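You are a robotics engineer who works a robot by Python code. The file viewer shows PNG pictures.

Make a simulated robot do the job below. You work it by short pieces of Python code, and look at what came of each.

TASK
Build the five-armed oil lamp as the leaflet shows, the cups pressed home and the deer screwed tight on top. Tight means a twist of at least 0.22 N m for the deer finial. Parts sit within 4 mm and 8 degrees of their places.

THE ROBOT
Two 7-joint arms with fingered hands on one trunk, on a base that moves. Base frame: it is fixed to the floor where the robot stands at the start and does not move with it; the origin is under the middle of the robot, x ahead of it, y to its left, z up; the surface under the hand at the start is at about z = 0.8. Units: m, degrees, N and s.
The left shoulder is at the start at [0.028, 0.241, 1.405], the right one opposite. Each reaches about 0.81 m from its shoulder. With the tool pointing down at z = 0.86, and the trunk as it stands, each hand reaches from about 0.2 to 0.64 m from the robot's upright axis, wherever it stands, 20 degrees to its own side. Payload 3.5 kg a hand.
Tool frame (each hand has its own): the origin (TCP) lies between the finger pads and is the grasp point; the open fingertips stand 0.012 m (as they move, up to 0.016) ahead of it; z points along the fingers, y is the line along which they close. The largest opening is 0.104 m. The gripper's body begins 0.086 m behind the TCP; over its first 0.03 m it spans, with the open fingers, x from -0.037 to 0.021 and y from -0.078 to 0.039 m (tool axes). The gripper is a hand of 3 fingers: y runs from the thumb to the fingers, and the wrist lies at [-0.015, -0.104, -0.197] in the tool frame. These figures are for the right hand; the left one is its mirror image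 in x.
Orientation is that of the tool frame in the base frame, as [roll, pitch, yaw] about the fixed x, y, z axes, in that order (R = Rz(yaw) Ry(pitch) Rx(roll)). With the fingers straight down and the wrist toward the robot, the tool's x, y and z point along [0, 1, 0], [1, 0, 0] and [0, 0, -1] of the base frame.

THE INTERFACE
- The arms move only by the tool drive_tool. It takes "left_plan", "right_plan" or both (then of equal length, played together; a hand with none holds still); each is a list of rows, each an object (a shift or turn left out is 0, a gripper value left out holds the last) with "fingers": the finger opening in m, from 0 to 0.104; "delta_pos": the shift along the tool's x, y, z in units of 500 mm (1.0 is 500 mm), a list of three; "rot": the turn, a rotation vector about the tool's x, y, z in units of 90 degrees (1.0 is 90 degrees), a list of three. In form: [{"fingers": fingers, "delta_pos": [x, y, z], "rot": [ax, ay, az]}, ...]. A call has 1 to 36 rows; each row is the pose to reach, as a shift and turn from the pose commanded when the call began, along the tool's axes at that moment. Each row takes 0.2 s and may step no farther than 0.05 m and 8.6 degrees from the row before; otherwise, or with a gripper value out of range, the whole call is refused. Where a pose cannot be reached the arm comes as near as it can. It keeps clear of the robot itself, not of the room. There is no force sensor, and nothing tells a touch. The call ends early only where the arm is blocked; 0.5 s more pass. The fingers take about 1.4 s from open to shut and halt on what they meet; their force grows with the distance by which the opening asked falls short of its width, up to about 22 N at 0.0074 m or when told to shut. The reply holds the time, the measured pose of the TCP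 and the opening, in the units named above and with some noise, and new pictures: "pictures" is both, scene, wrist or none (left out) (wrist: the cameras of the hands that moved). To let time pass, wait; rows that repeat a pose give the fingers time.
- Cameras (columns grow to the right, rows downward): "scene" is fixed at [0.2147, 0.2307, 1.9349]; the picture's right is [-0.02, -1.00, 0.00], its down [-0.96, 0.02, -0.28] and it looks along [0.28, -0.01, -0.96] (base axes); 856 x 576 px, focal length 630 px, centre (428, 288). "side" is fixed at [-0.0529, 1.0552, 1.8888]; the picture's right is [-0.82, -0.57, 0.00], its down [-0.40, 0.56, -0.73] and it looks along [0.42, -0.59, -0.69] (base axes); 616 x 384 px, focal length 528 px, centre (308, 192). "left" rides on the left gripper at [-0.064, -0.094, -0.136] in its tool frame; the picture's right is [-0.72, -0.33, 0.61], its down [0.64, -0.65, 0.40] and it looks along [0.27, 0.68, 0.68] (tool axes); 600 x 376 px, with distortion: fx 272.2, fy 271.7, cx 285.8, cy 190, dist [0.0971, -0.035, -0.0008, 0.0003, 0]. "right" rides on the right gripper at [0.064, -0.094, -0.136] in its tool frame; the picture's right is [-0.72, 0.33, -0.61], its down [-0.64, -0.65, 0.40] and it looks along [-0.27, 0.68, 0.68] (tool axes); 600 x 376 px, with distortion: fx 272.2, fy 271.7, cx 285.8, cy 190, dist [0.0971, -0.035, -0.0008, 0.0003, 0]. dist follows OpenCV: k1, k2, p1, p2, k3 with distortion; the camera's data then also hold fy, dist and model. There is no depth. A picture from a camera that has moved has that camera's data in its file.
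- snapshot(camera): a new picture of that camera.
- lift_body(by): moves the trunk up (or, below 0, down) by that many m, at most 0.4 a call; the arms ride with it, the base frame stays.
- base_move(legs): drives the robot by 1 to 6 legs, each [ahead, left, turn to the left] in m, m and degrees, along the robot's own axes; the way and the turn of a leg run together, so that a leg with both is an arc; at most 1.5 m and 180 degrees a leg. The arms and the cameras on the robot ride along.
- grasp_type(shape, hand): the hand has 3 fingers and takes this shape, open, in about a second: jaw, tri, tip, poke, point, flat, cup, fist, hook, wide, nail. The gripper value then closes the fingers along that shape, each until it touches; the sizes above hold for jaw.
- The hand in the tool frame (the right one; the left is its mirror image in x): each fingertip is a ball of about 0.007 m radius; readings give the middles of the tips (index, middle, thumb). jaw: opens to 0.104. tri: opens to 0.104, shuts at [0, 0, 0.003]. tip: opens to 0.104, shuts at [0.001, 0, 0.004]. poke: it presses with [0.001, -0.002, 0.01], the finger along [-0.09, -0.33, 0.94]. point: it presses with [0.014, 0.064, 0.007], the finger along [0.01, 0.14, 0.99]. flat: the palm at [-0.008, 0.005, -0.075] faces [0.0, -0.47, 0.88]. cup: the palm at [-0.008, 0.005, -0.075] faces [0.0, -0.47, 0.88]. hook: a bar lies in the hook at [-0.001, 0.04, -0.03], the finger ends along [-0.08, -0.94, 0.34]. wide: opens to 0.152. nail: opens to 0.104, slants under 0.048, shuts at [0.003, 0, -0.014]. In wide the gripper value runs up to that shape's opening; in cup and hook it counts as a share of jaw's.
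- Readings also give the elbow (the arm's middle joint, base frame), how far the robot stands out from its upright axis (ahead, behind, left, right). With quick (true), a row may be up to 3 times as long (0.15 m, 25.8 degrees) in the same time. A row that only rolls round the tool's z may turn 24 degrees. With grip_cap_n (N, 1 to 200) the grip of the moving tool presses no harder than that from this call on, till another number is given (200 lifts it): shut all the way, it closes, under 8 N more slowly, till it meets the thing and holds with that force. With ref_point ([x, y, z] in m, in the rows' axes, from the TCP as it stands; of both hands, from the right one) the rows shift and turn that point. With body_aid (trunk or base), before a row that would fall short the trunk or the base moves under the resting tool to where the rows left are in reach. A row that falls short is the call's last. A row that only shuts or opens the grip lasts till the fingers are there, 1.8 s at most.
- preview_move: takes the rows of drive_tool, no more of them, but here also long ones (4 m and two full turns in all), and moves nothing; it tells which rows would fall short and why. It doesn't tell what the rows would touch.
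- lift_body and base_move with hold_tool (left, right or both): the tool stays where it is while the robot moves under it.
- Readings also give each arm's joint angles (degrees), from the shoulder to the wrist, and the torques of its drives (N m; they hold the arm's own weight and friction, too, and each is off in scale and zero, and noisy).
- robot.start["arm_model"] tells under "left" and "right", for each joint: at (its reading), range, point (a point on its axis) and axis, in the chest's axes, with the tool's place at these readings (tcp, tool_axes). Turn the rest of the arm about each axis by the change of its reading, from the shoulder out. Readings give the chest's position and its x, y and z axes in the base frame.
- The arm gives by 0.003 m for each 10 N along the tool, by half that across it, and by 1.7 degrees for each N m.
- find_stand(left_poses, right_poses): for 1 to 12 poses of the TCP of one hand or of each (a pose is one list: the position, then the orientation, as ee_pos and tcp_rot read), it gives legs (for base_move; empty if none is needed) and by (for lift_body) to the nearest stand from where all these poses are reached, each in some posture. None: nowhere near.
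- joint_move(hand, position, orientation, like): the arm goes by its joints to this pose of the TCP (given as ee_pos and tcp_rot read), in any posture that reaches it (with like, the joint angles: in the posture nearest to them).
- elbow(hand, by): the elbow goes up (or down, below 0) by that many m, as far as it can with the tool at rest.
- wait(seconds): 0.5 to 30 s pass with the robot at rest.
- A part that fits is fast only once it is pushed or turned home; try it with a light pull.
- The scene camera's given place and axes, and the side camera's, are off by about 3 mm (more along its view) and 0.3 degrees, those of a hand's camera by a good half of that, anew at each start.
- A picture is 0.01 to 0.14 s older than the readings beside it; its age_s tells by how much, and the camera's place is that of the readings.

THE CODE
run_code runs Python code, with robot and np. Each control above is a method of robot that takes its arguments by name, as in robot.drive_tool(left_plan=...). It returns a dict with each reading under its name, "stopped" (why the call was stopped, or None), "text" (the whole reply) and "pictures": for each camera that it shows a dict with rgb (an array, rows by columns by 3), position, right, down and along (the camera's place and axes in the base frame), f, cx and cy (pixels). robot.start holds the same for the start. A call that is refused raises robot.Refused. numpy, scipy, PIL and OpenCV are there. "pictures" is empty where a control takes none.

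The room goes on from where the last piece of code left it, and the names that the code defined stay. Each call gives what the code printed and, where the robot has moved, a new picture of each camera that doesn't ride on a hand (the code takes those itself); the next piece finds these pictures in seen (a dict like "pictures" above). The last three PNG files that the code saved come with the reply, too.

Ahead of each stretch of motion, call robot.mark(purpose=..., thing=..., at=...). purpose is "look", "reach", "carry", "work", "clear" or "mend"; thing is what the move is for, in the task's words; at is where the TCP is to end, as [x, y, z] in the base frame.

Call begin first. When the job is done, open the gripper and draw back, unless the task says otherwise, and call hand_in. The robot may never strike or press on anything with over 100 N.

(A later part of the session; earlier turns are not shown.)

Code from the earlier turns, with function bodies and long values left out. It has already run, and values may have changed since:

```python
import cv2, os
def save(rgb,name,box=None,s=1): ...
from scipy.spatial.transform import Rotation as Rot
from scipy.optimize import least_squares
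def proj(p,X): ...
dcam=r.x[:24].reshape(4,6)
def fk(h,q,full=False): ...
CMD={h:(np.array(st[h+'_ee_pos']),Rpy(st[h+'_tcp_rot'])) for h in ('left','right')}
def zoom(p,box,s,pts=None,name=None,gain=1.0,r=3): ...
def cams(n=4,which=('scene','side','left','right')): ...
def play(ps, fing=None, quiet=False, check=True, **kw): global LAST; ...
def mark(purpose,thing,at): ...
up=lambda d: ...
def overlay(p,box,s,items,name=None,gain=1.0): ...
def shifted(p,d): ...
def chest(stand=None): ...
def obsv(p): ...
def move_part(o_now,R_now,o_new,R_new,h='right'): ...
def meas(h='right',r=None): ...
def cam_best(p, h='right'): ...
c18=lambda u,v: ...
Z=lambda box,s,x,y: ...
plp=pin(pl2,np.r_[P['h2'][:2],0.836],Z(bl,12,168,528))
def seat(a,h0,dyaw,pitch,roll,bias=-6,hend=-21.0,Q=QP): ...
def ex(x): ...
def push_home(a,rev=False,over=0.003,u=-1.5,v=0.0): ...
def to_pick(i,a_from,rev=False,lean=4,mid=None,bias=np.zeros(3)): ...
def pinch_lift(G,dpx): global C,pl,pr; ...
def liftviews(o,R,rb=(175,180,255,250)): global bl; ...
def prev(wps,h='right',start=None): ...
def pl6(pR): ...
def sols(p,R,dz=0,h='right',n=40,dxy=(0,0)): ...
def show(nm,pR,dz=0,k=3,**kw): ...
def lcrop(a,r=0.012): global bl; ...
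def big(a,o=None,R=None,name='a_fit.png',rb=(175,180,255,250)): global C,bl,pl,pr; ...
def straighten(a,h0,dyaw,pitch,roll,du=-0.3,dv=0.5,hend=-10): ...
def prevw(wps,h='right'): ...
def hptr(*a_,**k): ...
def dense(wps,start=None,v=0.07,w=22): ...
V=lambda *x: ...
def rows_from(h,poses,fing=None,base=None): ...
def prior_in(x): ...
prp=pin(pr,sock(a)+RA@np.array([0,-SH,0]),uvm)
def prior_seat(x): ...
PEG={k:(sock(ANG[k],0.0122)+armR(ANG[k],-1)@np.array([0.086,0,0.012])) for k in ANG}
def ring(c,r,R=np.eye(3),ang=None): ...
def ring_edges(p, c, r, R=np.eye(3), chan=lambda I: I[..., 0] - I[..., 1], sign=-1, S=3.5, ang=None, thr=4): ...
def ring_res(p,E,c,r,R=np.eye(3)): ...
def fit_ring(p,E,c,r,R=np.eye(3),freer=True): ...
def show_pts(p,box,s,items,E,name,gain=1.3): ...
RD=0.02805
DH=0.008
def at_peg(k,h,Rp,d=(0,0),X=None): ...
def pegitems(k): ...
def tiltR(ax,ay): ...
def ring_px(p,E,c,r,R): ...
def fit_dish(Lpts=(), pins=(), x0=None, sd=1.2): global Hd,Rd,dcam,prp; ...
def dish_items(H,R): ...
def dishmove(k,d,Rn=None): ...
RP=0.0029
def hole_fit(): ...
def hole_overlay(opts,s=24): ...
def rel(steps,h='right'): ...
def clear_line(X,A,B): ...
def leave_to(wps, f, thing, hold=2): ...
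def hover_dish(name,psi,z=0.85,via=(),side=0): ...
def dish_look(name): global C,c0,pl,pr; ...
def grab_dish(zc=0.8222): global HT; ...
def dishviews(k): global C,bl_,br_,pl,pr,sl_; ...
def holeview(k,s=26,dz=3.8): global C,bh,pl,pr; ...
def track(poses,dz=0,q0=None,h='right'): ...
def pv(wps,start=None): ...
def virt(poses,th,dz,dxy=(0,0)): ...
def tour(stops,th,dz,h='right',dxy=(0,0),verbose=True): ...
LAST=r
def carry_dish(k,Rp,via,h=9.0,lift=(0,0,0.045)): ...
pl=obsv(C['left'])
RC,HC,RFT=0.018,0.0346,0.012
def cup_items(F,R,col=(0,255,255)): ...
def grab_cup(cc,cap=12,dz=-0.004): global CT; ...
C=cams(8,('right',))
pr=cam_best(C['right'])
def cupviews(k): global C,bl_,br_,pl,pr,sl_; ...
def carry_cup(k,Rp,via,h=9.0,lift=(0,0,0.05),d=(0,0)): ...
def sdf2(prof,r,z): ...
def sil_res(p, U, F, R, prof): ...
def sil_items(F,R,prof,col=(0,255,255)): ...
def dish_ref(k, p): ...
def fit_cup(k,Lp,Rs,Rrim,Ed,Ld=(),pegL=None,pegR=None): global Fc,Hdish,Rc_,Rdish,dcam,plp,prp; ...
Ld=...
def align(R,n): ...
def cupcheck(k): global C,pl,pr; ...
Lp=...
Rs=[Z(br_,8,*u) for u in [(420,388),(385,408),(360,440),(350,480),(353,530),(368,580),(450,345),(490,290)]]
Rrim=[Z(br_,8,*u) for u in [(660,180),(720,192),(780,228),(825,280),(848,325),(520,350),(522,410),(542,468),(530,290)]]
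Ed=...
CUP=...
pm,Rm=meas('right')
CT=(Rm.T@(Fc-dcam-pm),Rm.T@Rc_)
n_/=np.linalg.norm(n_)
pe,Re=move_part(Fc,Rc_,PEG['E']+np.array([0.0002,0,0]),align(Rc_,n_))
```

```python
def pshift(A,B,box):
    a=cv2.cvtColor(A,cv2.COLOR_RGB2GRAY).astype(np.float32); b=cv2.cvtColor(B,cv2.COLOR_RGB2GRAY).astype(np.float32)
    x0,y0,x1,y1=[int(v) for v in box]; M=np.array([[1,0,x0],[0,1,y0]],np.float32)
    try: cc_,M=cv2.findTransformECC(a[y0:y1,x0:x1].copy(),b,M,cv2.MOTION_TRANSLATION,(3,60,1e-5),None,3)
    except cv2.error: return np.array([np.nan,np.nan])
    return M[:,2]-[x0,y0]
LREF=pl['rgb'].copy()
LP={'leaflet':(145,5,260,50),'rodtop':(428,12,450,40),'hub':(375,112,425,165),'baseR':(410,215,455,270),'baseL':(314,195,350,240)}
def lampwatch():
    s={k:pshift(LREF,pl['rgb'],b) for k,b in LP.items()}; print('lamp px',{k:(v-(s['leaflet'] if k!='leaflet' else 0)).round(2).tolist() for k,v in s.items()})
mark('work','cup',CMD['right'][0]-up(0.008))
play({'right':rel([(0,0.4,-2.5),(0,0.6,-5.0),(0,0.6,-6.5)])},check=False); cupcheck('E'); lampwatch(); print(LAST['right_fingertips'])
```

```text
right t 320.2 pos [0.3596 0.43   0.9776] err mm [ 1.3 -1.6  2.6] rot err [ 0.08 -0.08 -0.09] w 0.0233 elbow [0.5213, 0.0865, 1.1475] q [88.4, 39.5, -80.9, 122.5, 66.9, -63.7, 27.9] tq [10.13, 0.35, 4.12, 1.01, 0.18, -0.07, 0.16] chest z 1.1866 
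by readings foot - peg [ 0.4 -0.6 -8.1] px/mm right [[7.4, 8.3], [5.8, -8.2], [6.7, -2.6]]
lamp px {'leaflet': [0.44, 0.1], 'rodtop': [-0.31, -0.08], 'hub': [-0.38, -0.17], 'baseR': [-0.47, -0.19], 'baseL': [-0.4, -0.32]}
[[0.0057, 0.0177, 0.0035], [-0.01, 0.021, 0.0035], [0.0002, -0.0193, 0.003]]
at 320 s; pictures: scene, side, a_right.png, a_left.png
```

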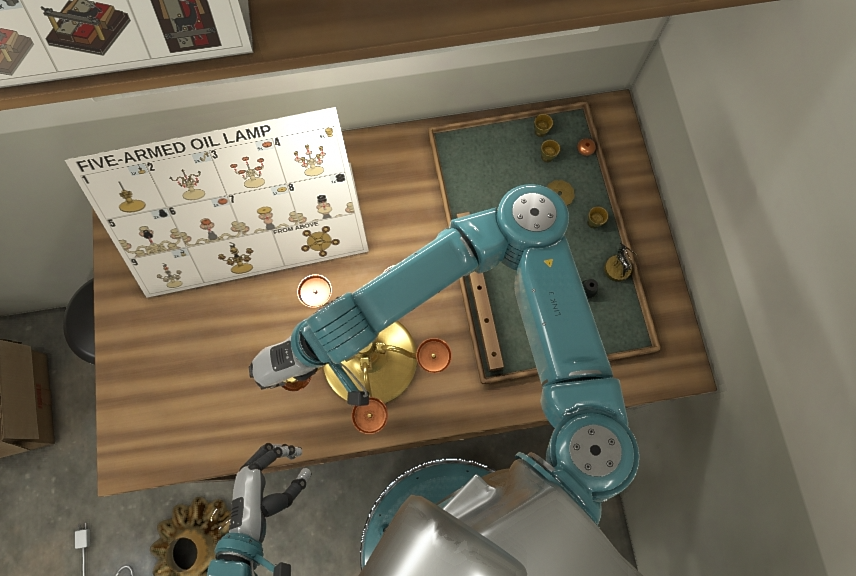

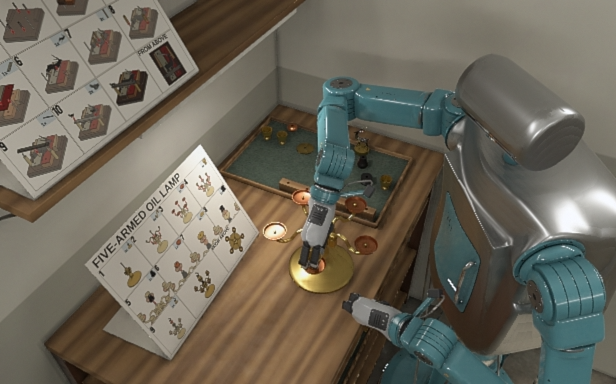

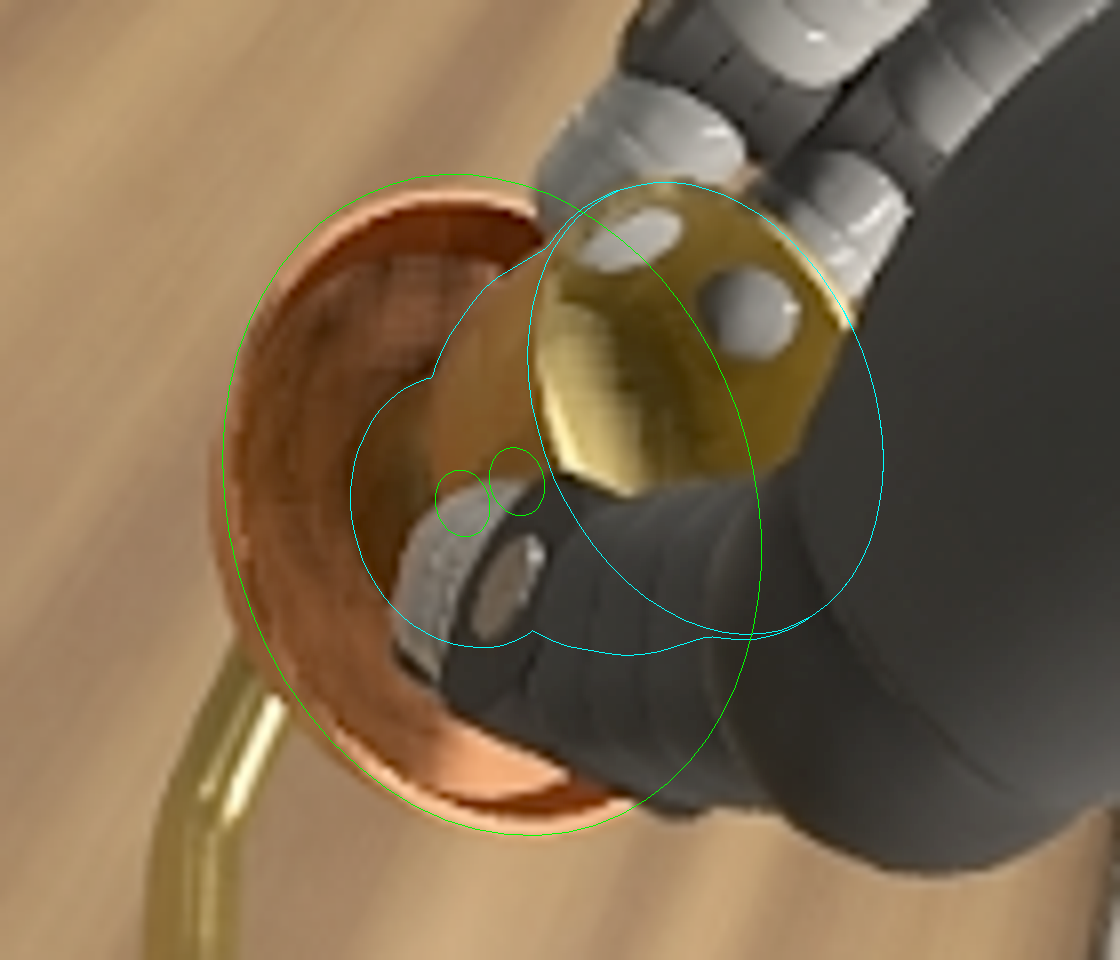

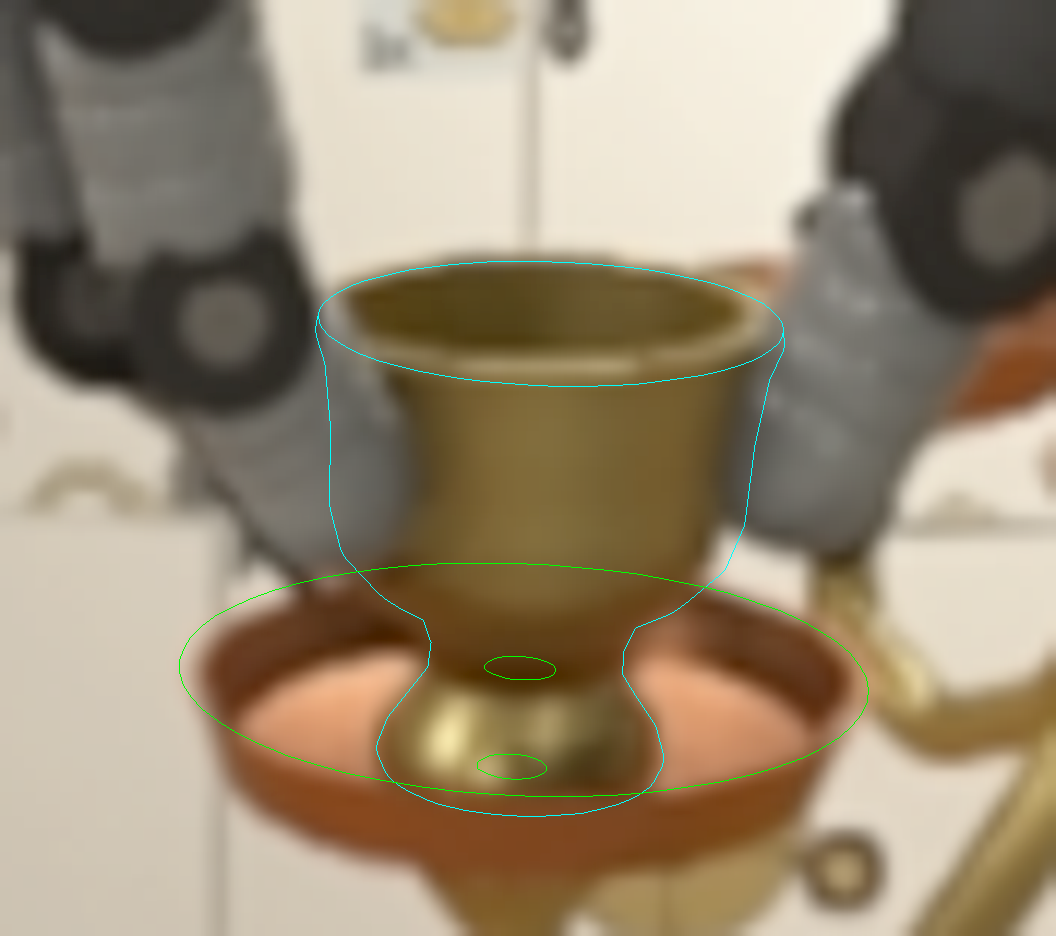

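```python
def force(h='right',ref=None,r=None):
    # rough vertical force from the change of the drive torques
    r=r or LAST; q=np.array(r[h+'_joint angles']); pp,RR,pts,axs=fk(h,q,True); c,Rc=chest()
    J=(Rc@np.cross(axs,pp-pts).T); dt=np.array(r[h+'_joint torques'])-ref; wt=1/np.array([.5,.8,.2,.3,.1,.1,.04])
    Fv=np.linalg.lstsq(np.vstack([J.T*wt[:,None],np.eye(3)*0.05]),np.r_[dt*wt,0,0,0],rcond=None)[0]; return Fv.round(1),J[2].round(2)
TQ0=np.array([11.3,0.4,5.4,0.95,0,0.62,0.18]); print('before',force(ref=TQ0))
play({'right':rel([(0,0,-1.0),(0,0,-2.5),(0,0,-4.0)])},{'right':[0.018]*3},check=False,grip_cap_n=18); cupcheck('E'); lampwatch(); print(LAST['right_fingertips'],force(ref=TQ0))
```

```text
before (array([ 0.6, -2.1, -2.5]), array([ 0.36, -0.03,  0.38,  0.04, -0.04,  0.09,  0.01]))
right t 321.3 pos [0.3587 0.4309 0.9762] err mm [ 0.3 -0.7  5.2] rot err [ 0.2  -0.09 -0.06] w 0.0225 elbow [0.521, 0.0863, 1.1466] q [88.0, 39.6, -81.0, 122.5, 66.5, -63.4, 27.8] tq [8.86, 1.75, 2.92, 0.87, 0.23, -0.78, 0.12] chest z 1.1867 
by readings foot - peg [-0.6  0.3 -9.5] px/mm right [[7.5, 8.4], [5.8, -8.3], [6.9, -2.6]]
lamp px {'leaflet': [0.79, 0.26], 'rodtop': [-0.8, -0.31], 'hub': [-0.87, -0.38], 'baseR': [-0.97, -0.49], 'baseL': [-0.62, -0.4]}
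[[0.0067, 0.0163, 0.0048], [-0.01, 0.021, 0.0035], [0.0, -0.0175, 0.0019]] (array([ 1.9, -4.1, -4.9]), array([ 0.36, -0.03,  0.38,  0.04, -0.04,  0.1 ,  0.01]))
at 321 s; pictures: scene, side, a_right.png, a_left.png
```

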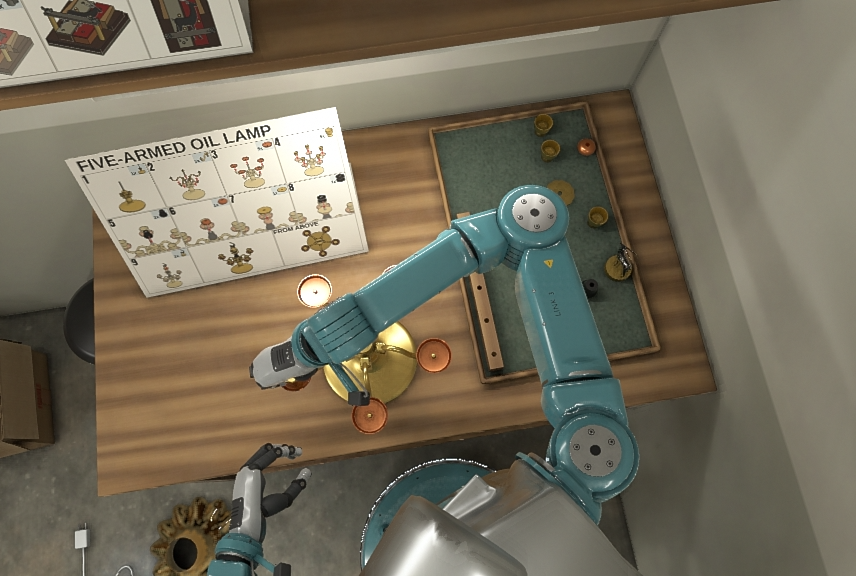

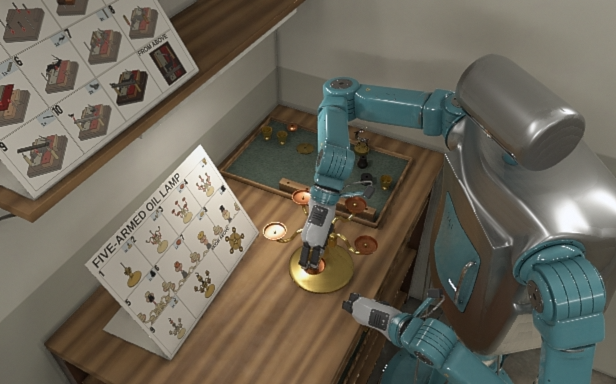

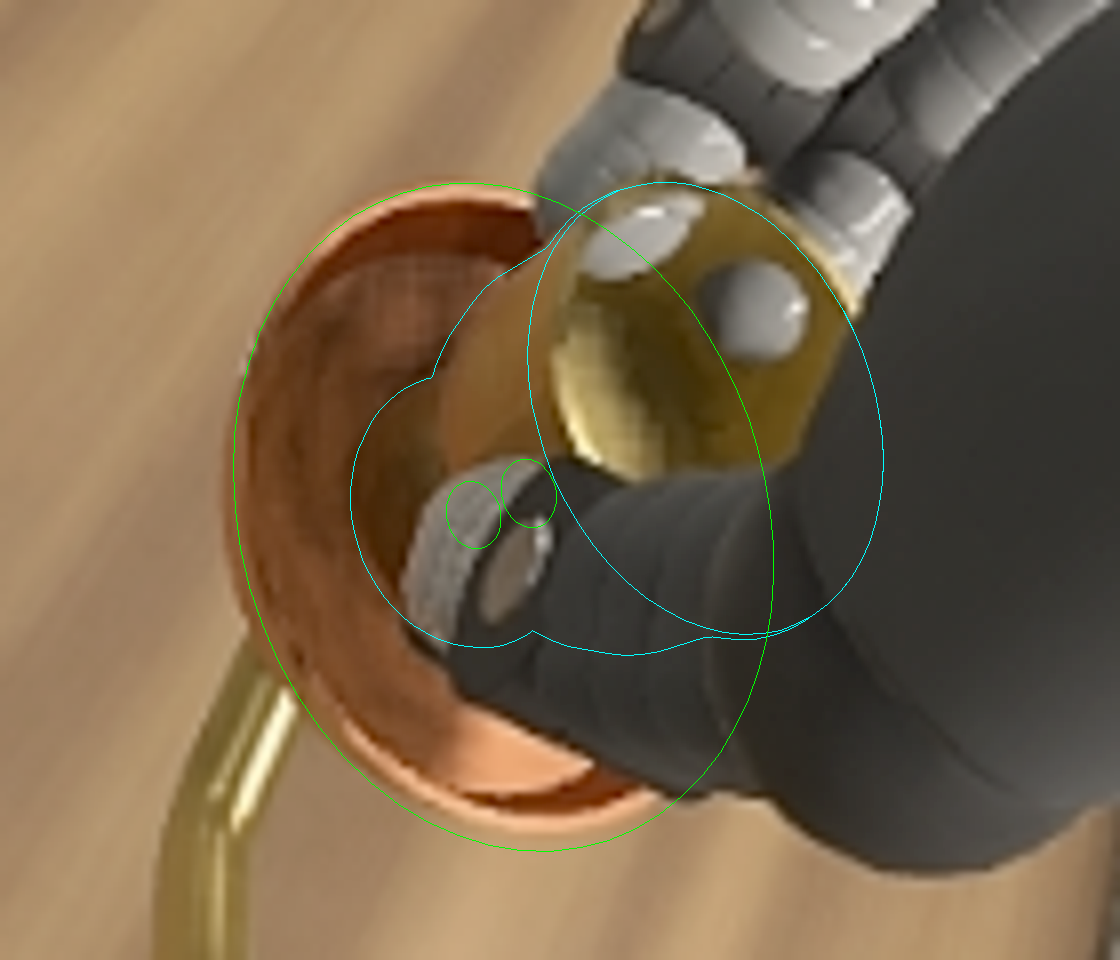

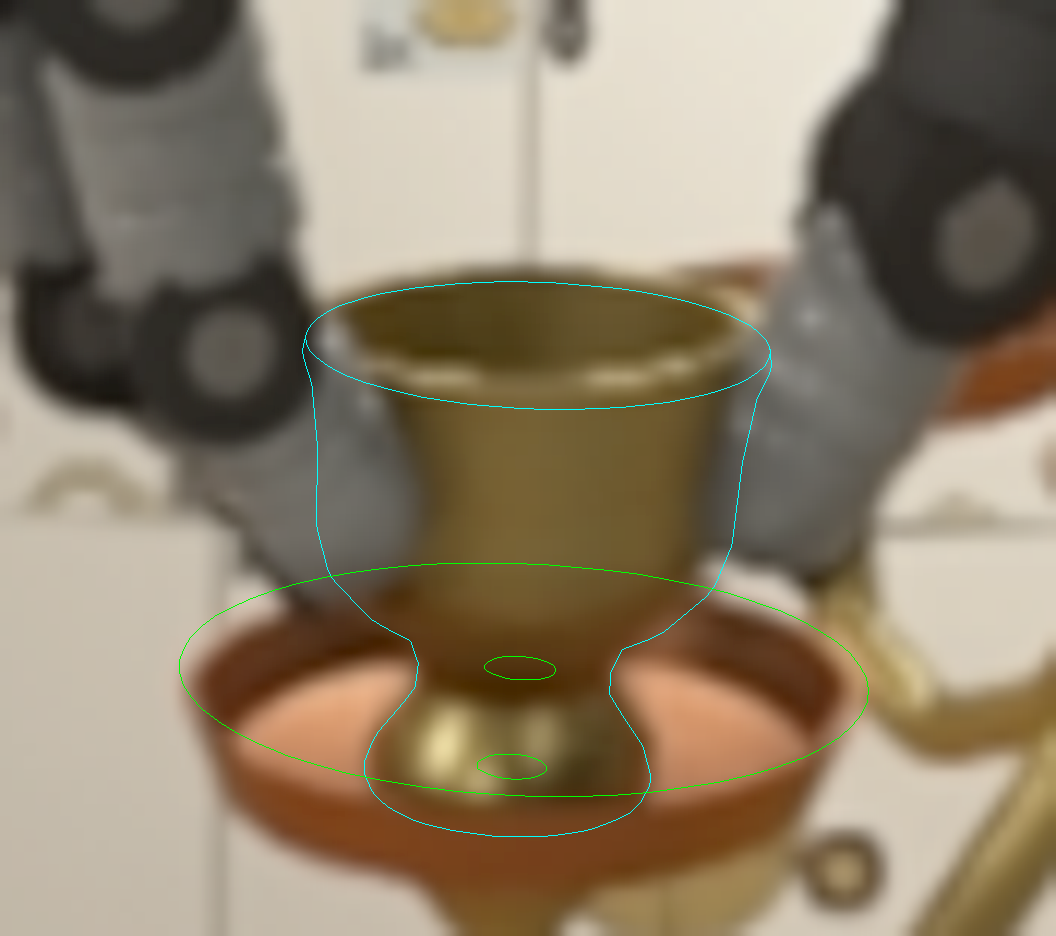

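```python
def fit_seat(k,Lp,Lrim,Ld,Rs,Rrim,Ed):
    global Fc,Rc_,prp,Hdish,Rdish,dcam
    pm,Rm=meas('right'); q0=dict(plp); q0['rgb']=pl['rgb']
    def un(x):
        Rd_=tiltR(*x[10:12]); h=PEG[k]+np.r_[x[8:10],x[12]-8.3]/1000; return h+x[:3]/1000,tiltR(*x[3:5]),shifted(pr,x[5:8]/1000),h+Rd_[:,2]*DH,Rd_
    def f(x):
        F,R,q,H,Rd_=un(x)
        o=[x[5:8]/1.5,x[:2]/0.4,x[3:5]/6,x[8:10]/1.5,x[10:12]/4,ring_px(q,np.array(Ed),H,RD,Rd_)/0.6,ring_px(q0,np.array(Ld),H,RD-0.0004,Rd_)/0.6,sil_res(q0,Lp,F,R,CUP)/0.4,sil_res(q,Rs,F,R,CUP)/0.35,ring_px(q,np.array(Rrim),F+R[:,2]*HC,RC,R)/0.5]
        if len(Lrim): o.append(ring_px(q0,np.array(Lrim),F+R[:,2]*HC,RC-0.0005,R)/0.5)
        return np.concatenate(o)
    s=least_squares(f,np.zeros(13),loss='soft_l1',jac=lambda x:np.array([(f(x+0.05*e)-f(x-0.05*e))/0.1 for e in np.eye(13)]).T,max_nfev=15); Fc,Rc_,prp,H,Rd_=un(s.x)
    print('foot over dish floor',s.x[:3].round(1),'cup tilt',np.degrees(Rc_[:2,2]).round(1),'dish moved',s.x[[8,9,12]].round(1),np.degrees(Rd_[:2,2]).round(1),'cam',s.x[5:8].round(1),'rms',np.sqrt(np.mean(s.fun**2)).round(2))
    it=sil_items(Fc,Rc_,CUP)+[((0,255,0),[ring(H,RD,Rd_)],3)]
    show_pts(prp,br_,8,it,list(Ed)+list(Rs)+list(Rrim),'a_right.png',gain=1.6); show_pts(q0,bl_,sl_,it,list(Lp)+list(Ld)+list(Lrim),'a_left.png')
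ZL=lambda L:[Z(bl_,sl_,*u) for u in L]; ZR=lambda L:[Z(br_,8,*u) for u in L]
fit_seat('E',ZL([(520,268),(420,277),(620,273),(612,700),(645,760),(385,770),(700,575)]),ZL([(440,378),(540,386),(620,378),(680,365)]),ZL([(185,690),(852,690),(300,778),(400,800),(520,808),(640,802),(740,785),(810,750),(260,615),(760,603)]),
 ZR([(445,370),(480,300),(430,375),(385,400),(362,450),(362,520),(385,575)]),ZR([(740,168),(800,205),(845,265),(860,310),(560,280),(548,350),(556,410),(580,455)]),ZR([(440,182),(520,192),(350,210),(280,285),(235,390),(222,500),(240,620),(300,720),(380,795),(470,828),(560,830),(640,805)]))
```

```text
foot over dish floor [-0.3  0.5  1.4] cup tilt [-0.2  3.2] dish moved [-0.3  0.1 -1.1] [-0.1  1.3] cam [ 2.1  0.3 -1.1] rms 1.27
at 321 s; pictures: a_right.png, a_left.png
```

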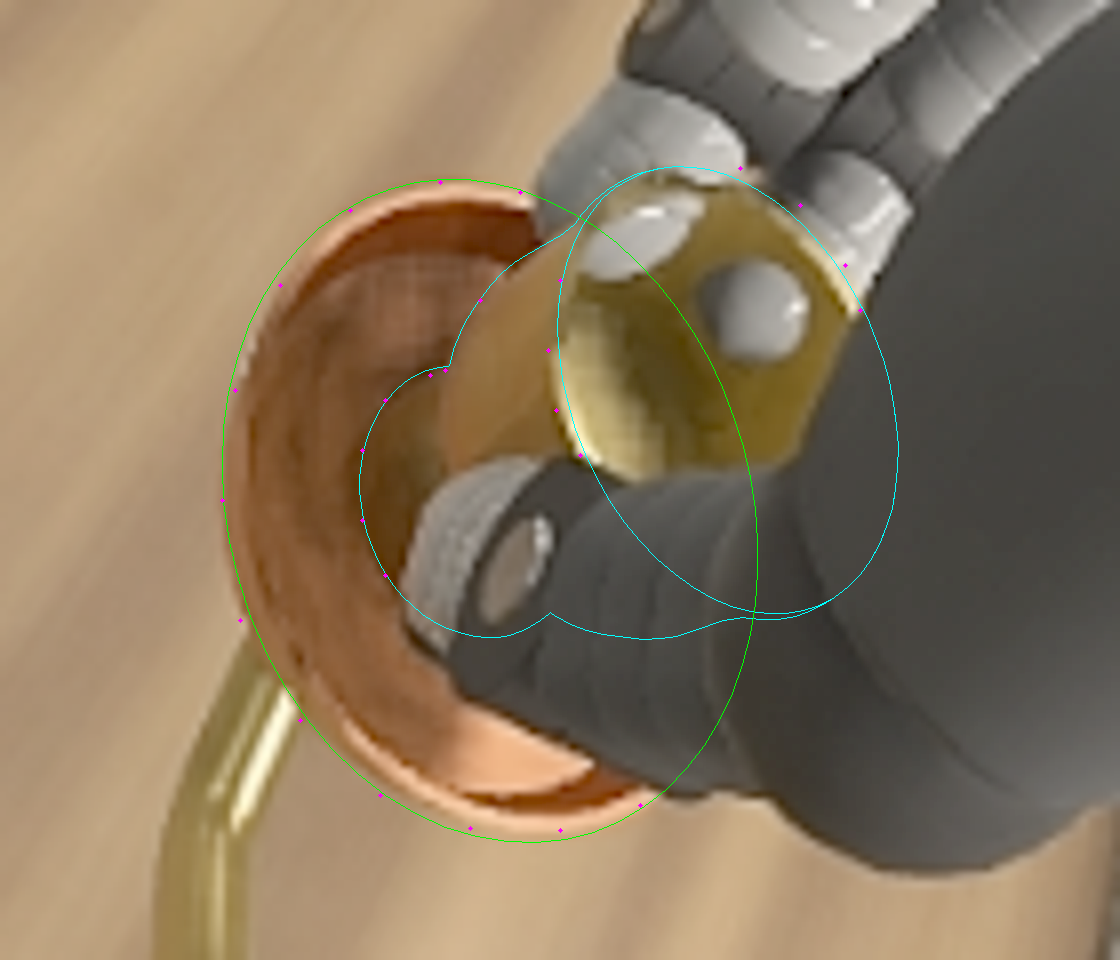

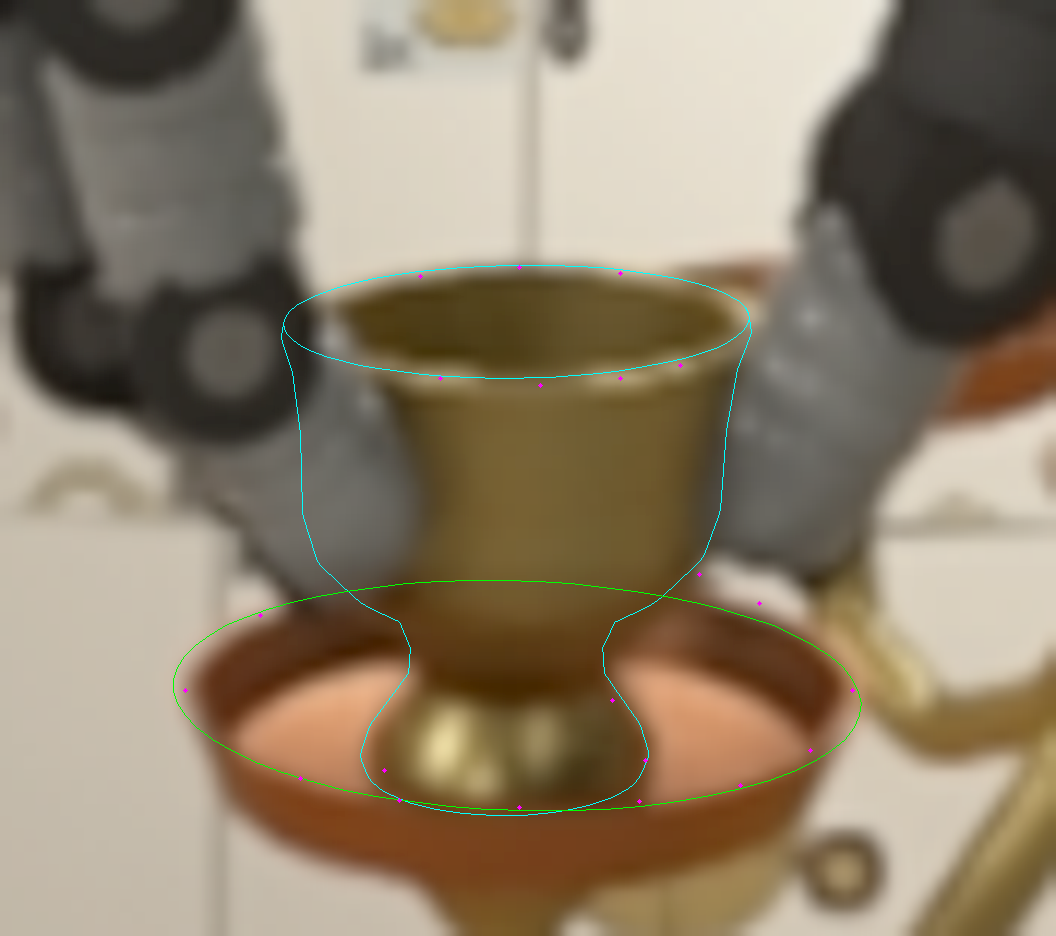

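```python
def seatview(name='a_left.png',ref=None):
    global C,pr,pl
    C=cams(8,('left','right')); pr=cam_best(C['right']); pl=obsv(C['left'])
    save(np.hstack([zoom(pl,bl_,sl_*0.75,gain=1.3)]+([] if ref is None else [zoom({'rgb':ref},bl_,sl_*0.75,gain=1.3)])),name); zoom(pr,br_,7,name='a_right.png',gain=1.5)
Lprev=pl['rgb'].copy()
play({'right':rel([(0,0.3,-2.0),(0,0.6,-4.0),(0,0.8,-5.5)])},check=False); seatview(ref=Lprev); lampwatch(); print(LAST['right_fingertips'],force(ref=TQ0))
for nm,b in [('cup rim',(298,80,322,98)),('dish',(283,128,333,140))]: print(nm,pshift(Lprev,pl['rgb'],b).round(2))
```

```text
right t 322.3 pos [0.3576 0.4319 0.9727] err mm [-0.7 -0.5  7.2] rot err [ 0.22 -0.07  0.02] w 0.0235 elbow [0.5235, 0.0852, 1.1433] q [87.5, 39.3, -81.3, 122.2, 65.9, -63.1, 27.7] tq [7.43, 1.36, 2.07, 0.42, 0.08, -0.73, 0.12] chest z 1.1861 
lamp px {'leaflet': [0.48, 0.28], 'rodtop': [-1.06, -0.39], 'hub': [-0.94, -0.38], 'baseR': [-0.87, -0.63], 'baseL': [-0.6, -0.53]}
[[0.0068, 0.0162, 0.0031], [-0.0108, 0.0199, 0.0035], [0.0, -0.0175, 0.0019]] (array([ 1.7, -1.5, -8.6]), array([ 0.36, -0.04,  0.38,  0.05, -0.04,  0.1 ,  0.01]))
cup rim [-0.89  1.02]
dish [-1.02  0.83]
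at 322 s; pictures: scene, side, a_left.png, a_right.png
```

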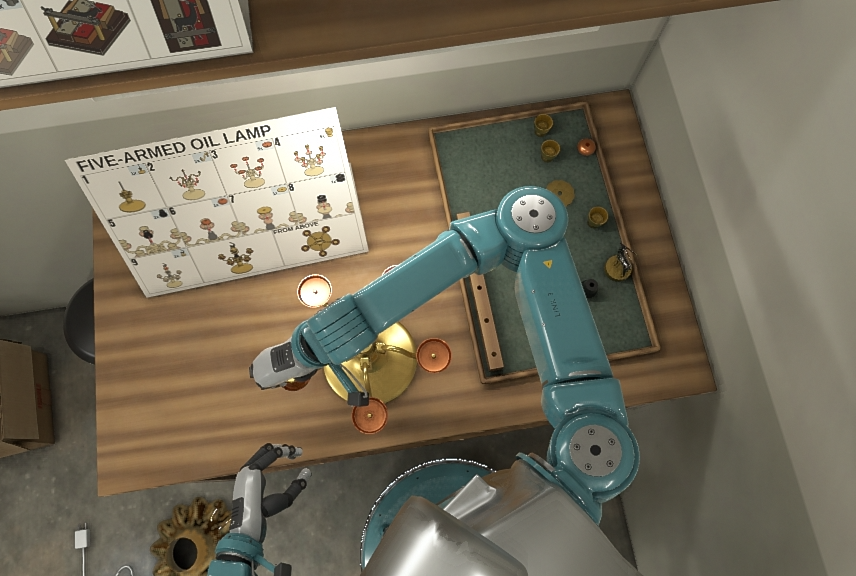

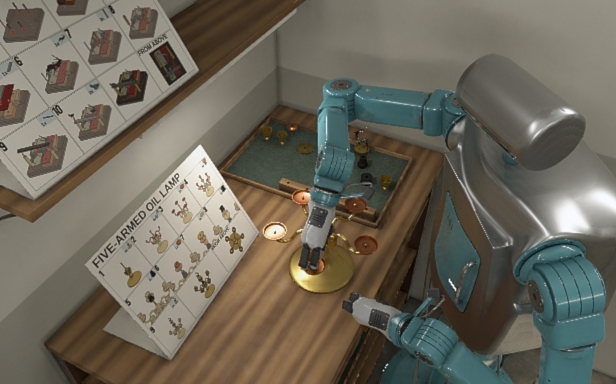

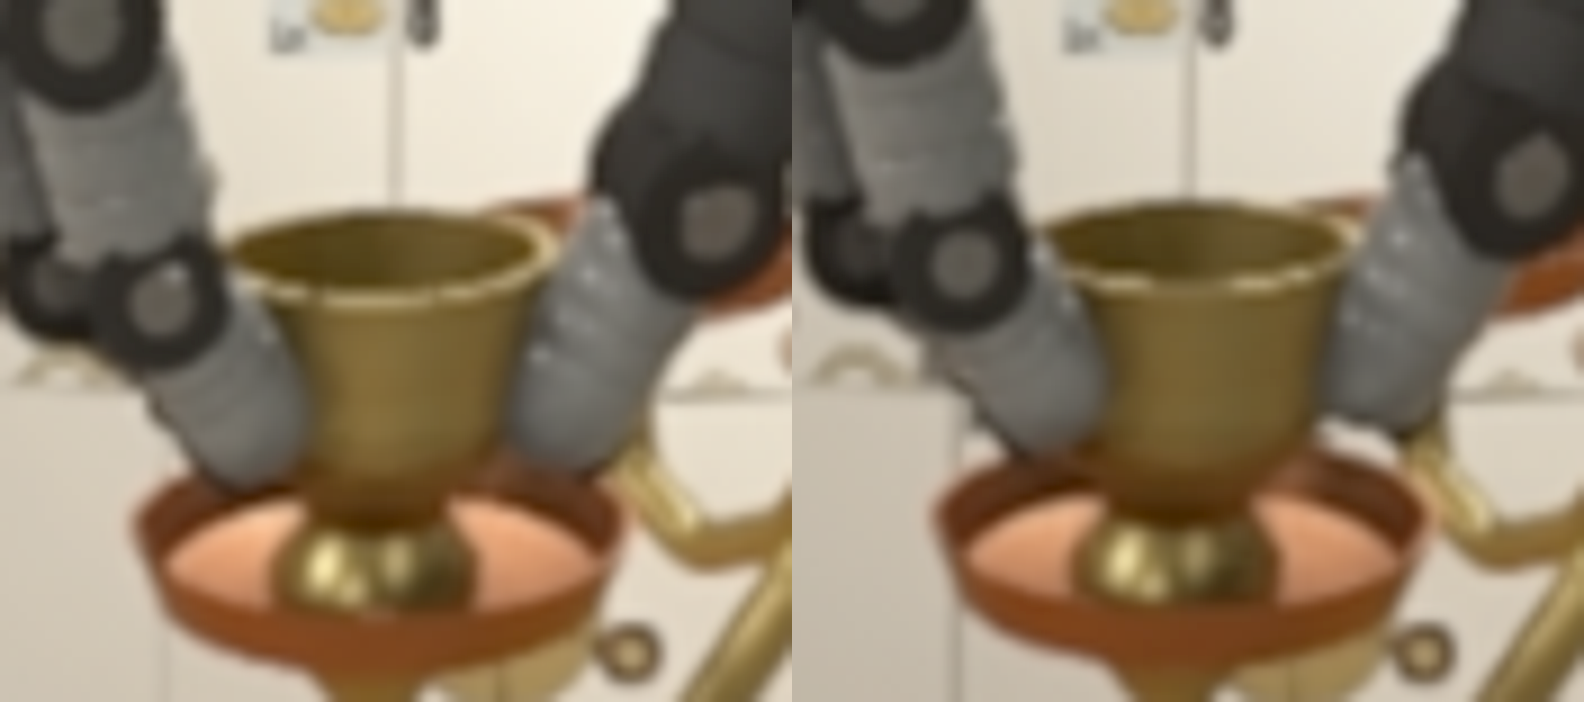

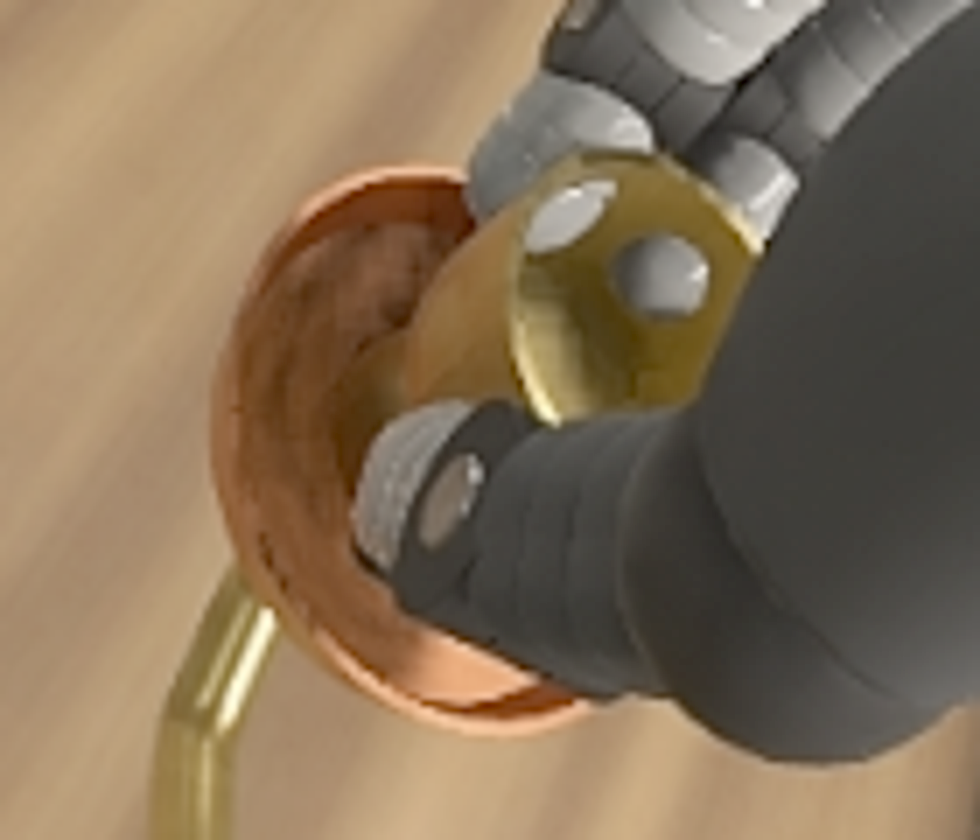

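```python
Lprev=pl['rgb'].copy()
play({'right':rel([(0.3,-0.4,4.0),(0.6,-0.9,8.4),(0.6,-0.9,10.5),(0.6,-0.9,12.0)])},check=False,grip_cap_n=8); seatview(ref=Lprev); lampwatch(); print(LAST['right_fingertips'],force(ref=TQ0))
for nm,b in [('cup rim',(298,82,322,99)),('dish',(283,129,333,141))]: print(nm,pshift(Lprev,pl['rgb'],b).round(2))
```

```text
right t 323.4 pos [0.3603 0.4304 0.9791] err mm [ 1.4 -1.1  1.6] rot err [ 0.01  0.01 -0.16] w 0.0233 elbow [0.5218, 0.085, 1.1443] q [88.4, 39.6, -80.6, 122.3, 67.4, -63.9, 27.5] tq [12.07, 0.5, 5.93, 1.07, -0.1, 0.8, 0.18] chest z 1.1878 
lamp px {'leaflet': [0.51, 0.45], 'rodtop': [-0.98, 0.06], 'hub': [-0.65, -0.23], 'baseR': [-0.55, -0.3], 'baseL': [-0.53, -0.29]}
[[0.0068, 0.0162, 0.0031], [-0.0108, 0.0199, 0.0035], [-0.0004, -0.0187, 0.0032]] (array([0.1, 0.2, 1.4]), array([ 0.36, -0.03,  0.38,  0.04, -0.04,  0.1 ,  0.01]))
cup rim [nan nan]
dish [ 1.79 -6.62]
at 323 s; pictures: scene, side, a_left.png, a_right.png
```

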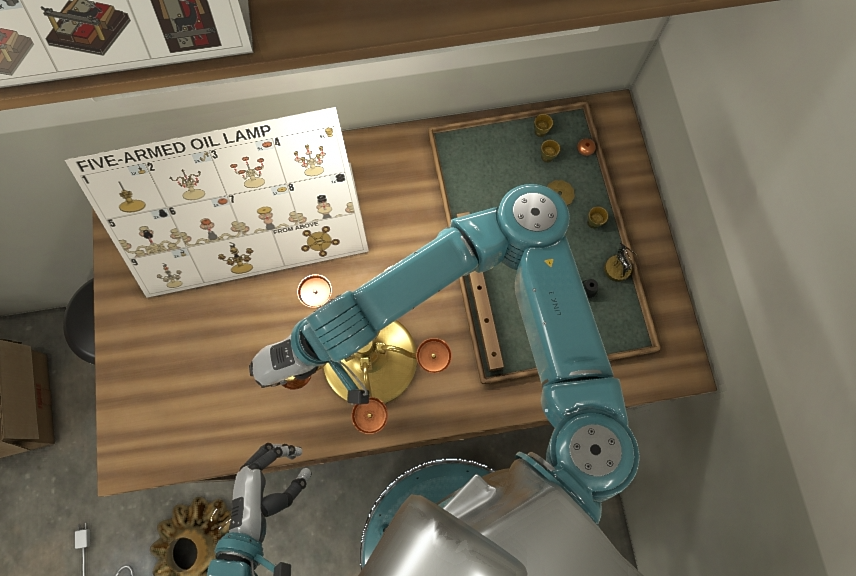

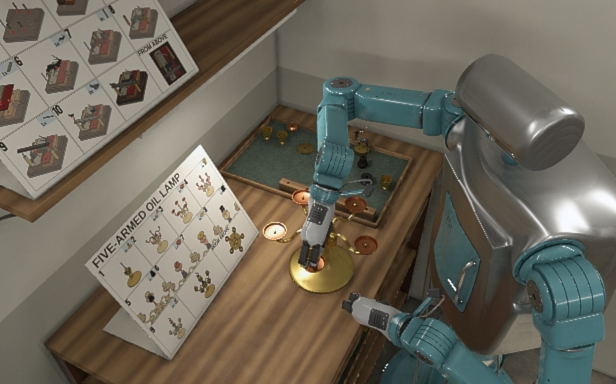

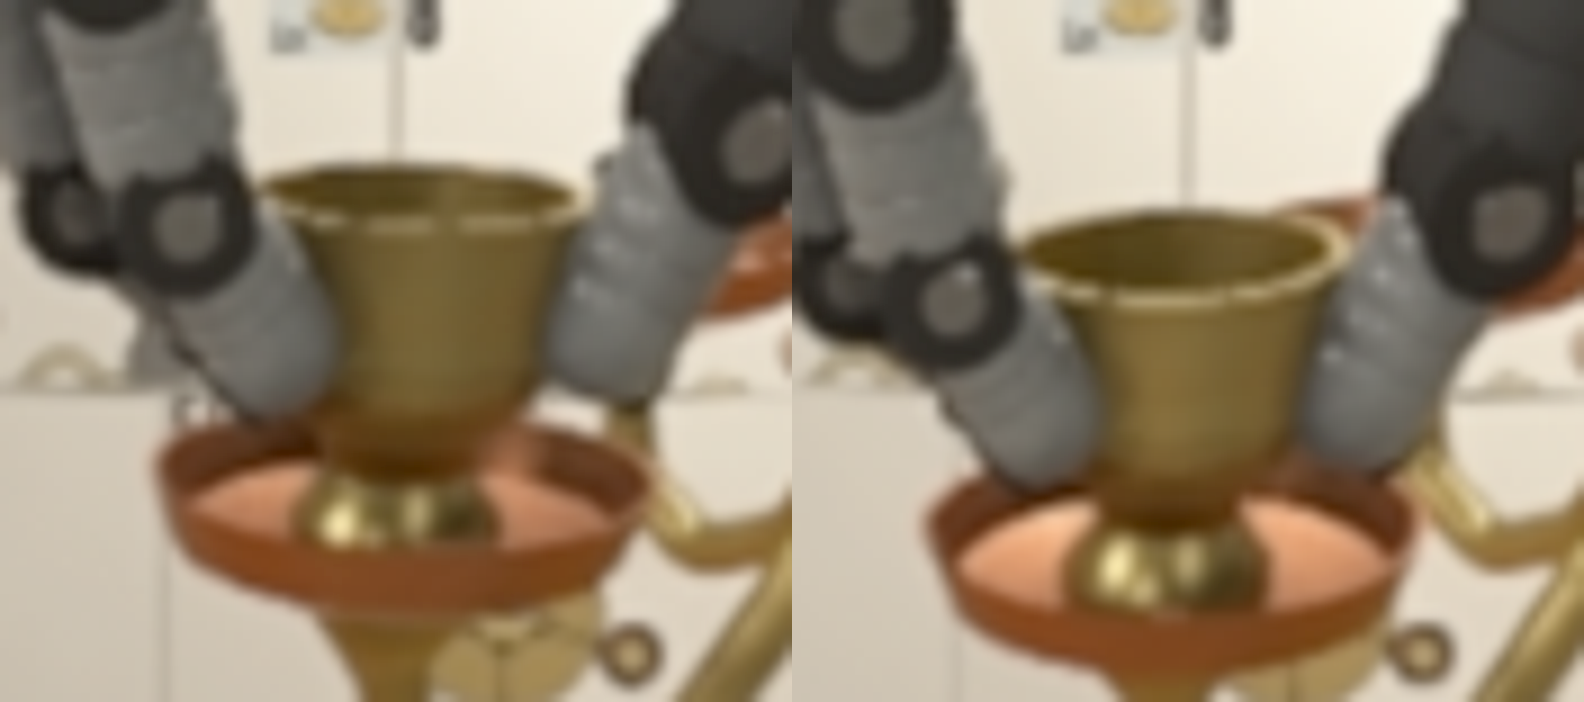

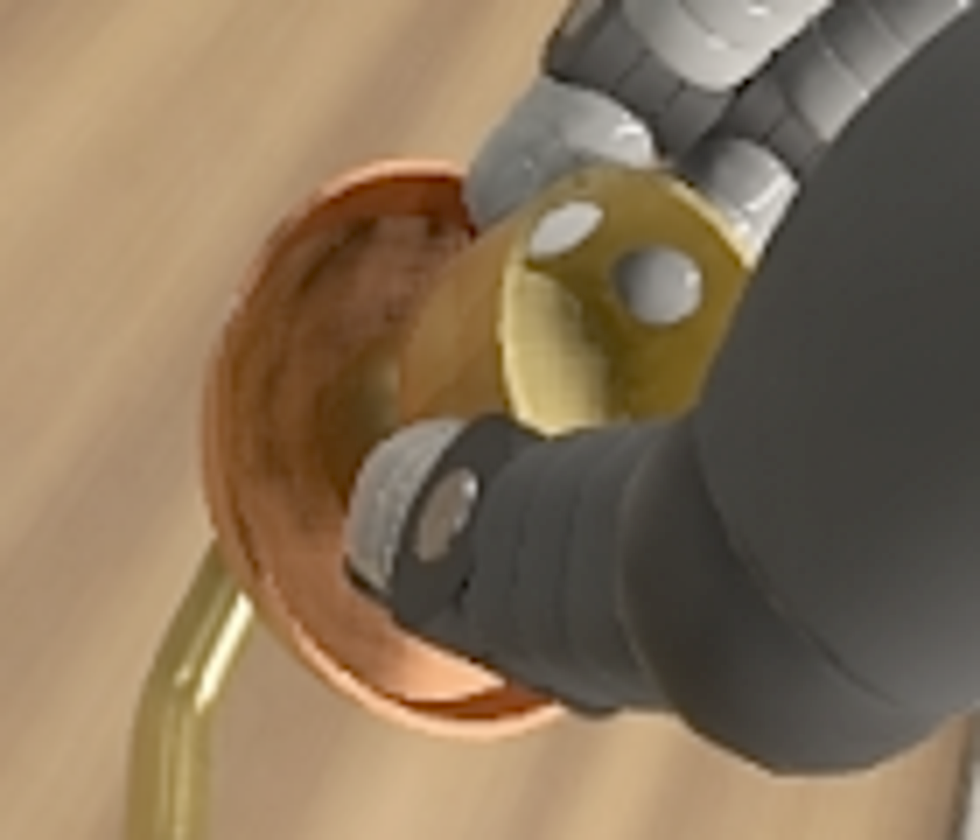

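```python
Lprev=pl['rgb'].copy()
play({'right':rel([(0.2,-0.4,1.3),(0.3,-0.7,2.6)])},check=False); seatview(ref=Lprev); lampwatch(); print(LAST['right_fingertips'],force(ref=TQ0))
for nm,b in [('cup rim',(298,78,324,92)),('dish',(285,122,335,135)),('foot',(299,116,322,124)),('finger',(278,82,294,98))]: print(nm,pshift(Lprev,pl['rgb'],b).round(2))
save(np.hstack([zoom(pl,(270,70,440,190),5,gain=1.3),zoom({'rgb':LREF},(270,70,440,190),5,gain=1.3)]),'b_left.png')
```

```text
right t 324.3 pos [0.3597 0.4306 0.9818] err mm [ 0.5 -0.1  1.7] rot err [ 0.06 -0.02 -0.15] w 0.0223 elbow [0.5207, 0.0871, 1.1478] q [88.6, 39.6, -80.4, 122.3, 67.8, -64.1, 27.4] tq [12.45, 0.47, 6.0, 1.07, -0.07, 0.77, 0.18] chest z 1.1878 
lamp px {'leaflet': [0.16, 0.06], 'rodtop': [-0.19, -0.14], 'hub': [-0.25, -0.25], 'baseR': [-0.22, -0.03], 'baseL': [-0.14, -0.1]}
[[0.0066, 0.0161, 0.0036], [-0.0108, 0.0199, 0.0035], [-0.0004, -0.0187, 0.0032]] (array([ 0.1, -0.2,  1.9]), array([ 0.36, -0.03,  0.38,  0.04, -0.04,  0.1 ,  0.01]))
cup rim [ -2.2 -23.8]
dish [-0.13 -2.96]
foot [ 0.12 -3.12]
finger [ 0.03 -3.7 ]
at 324 s; pictures: scene, side, a_left.png, a_right.png, b_left.png
```

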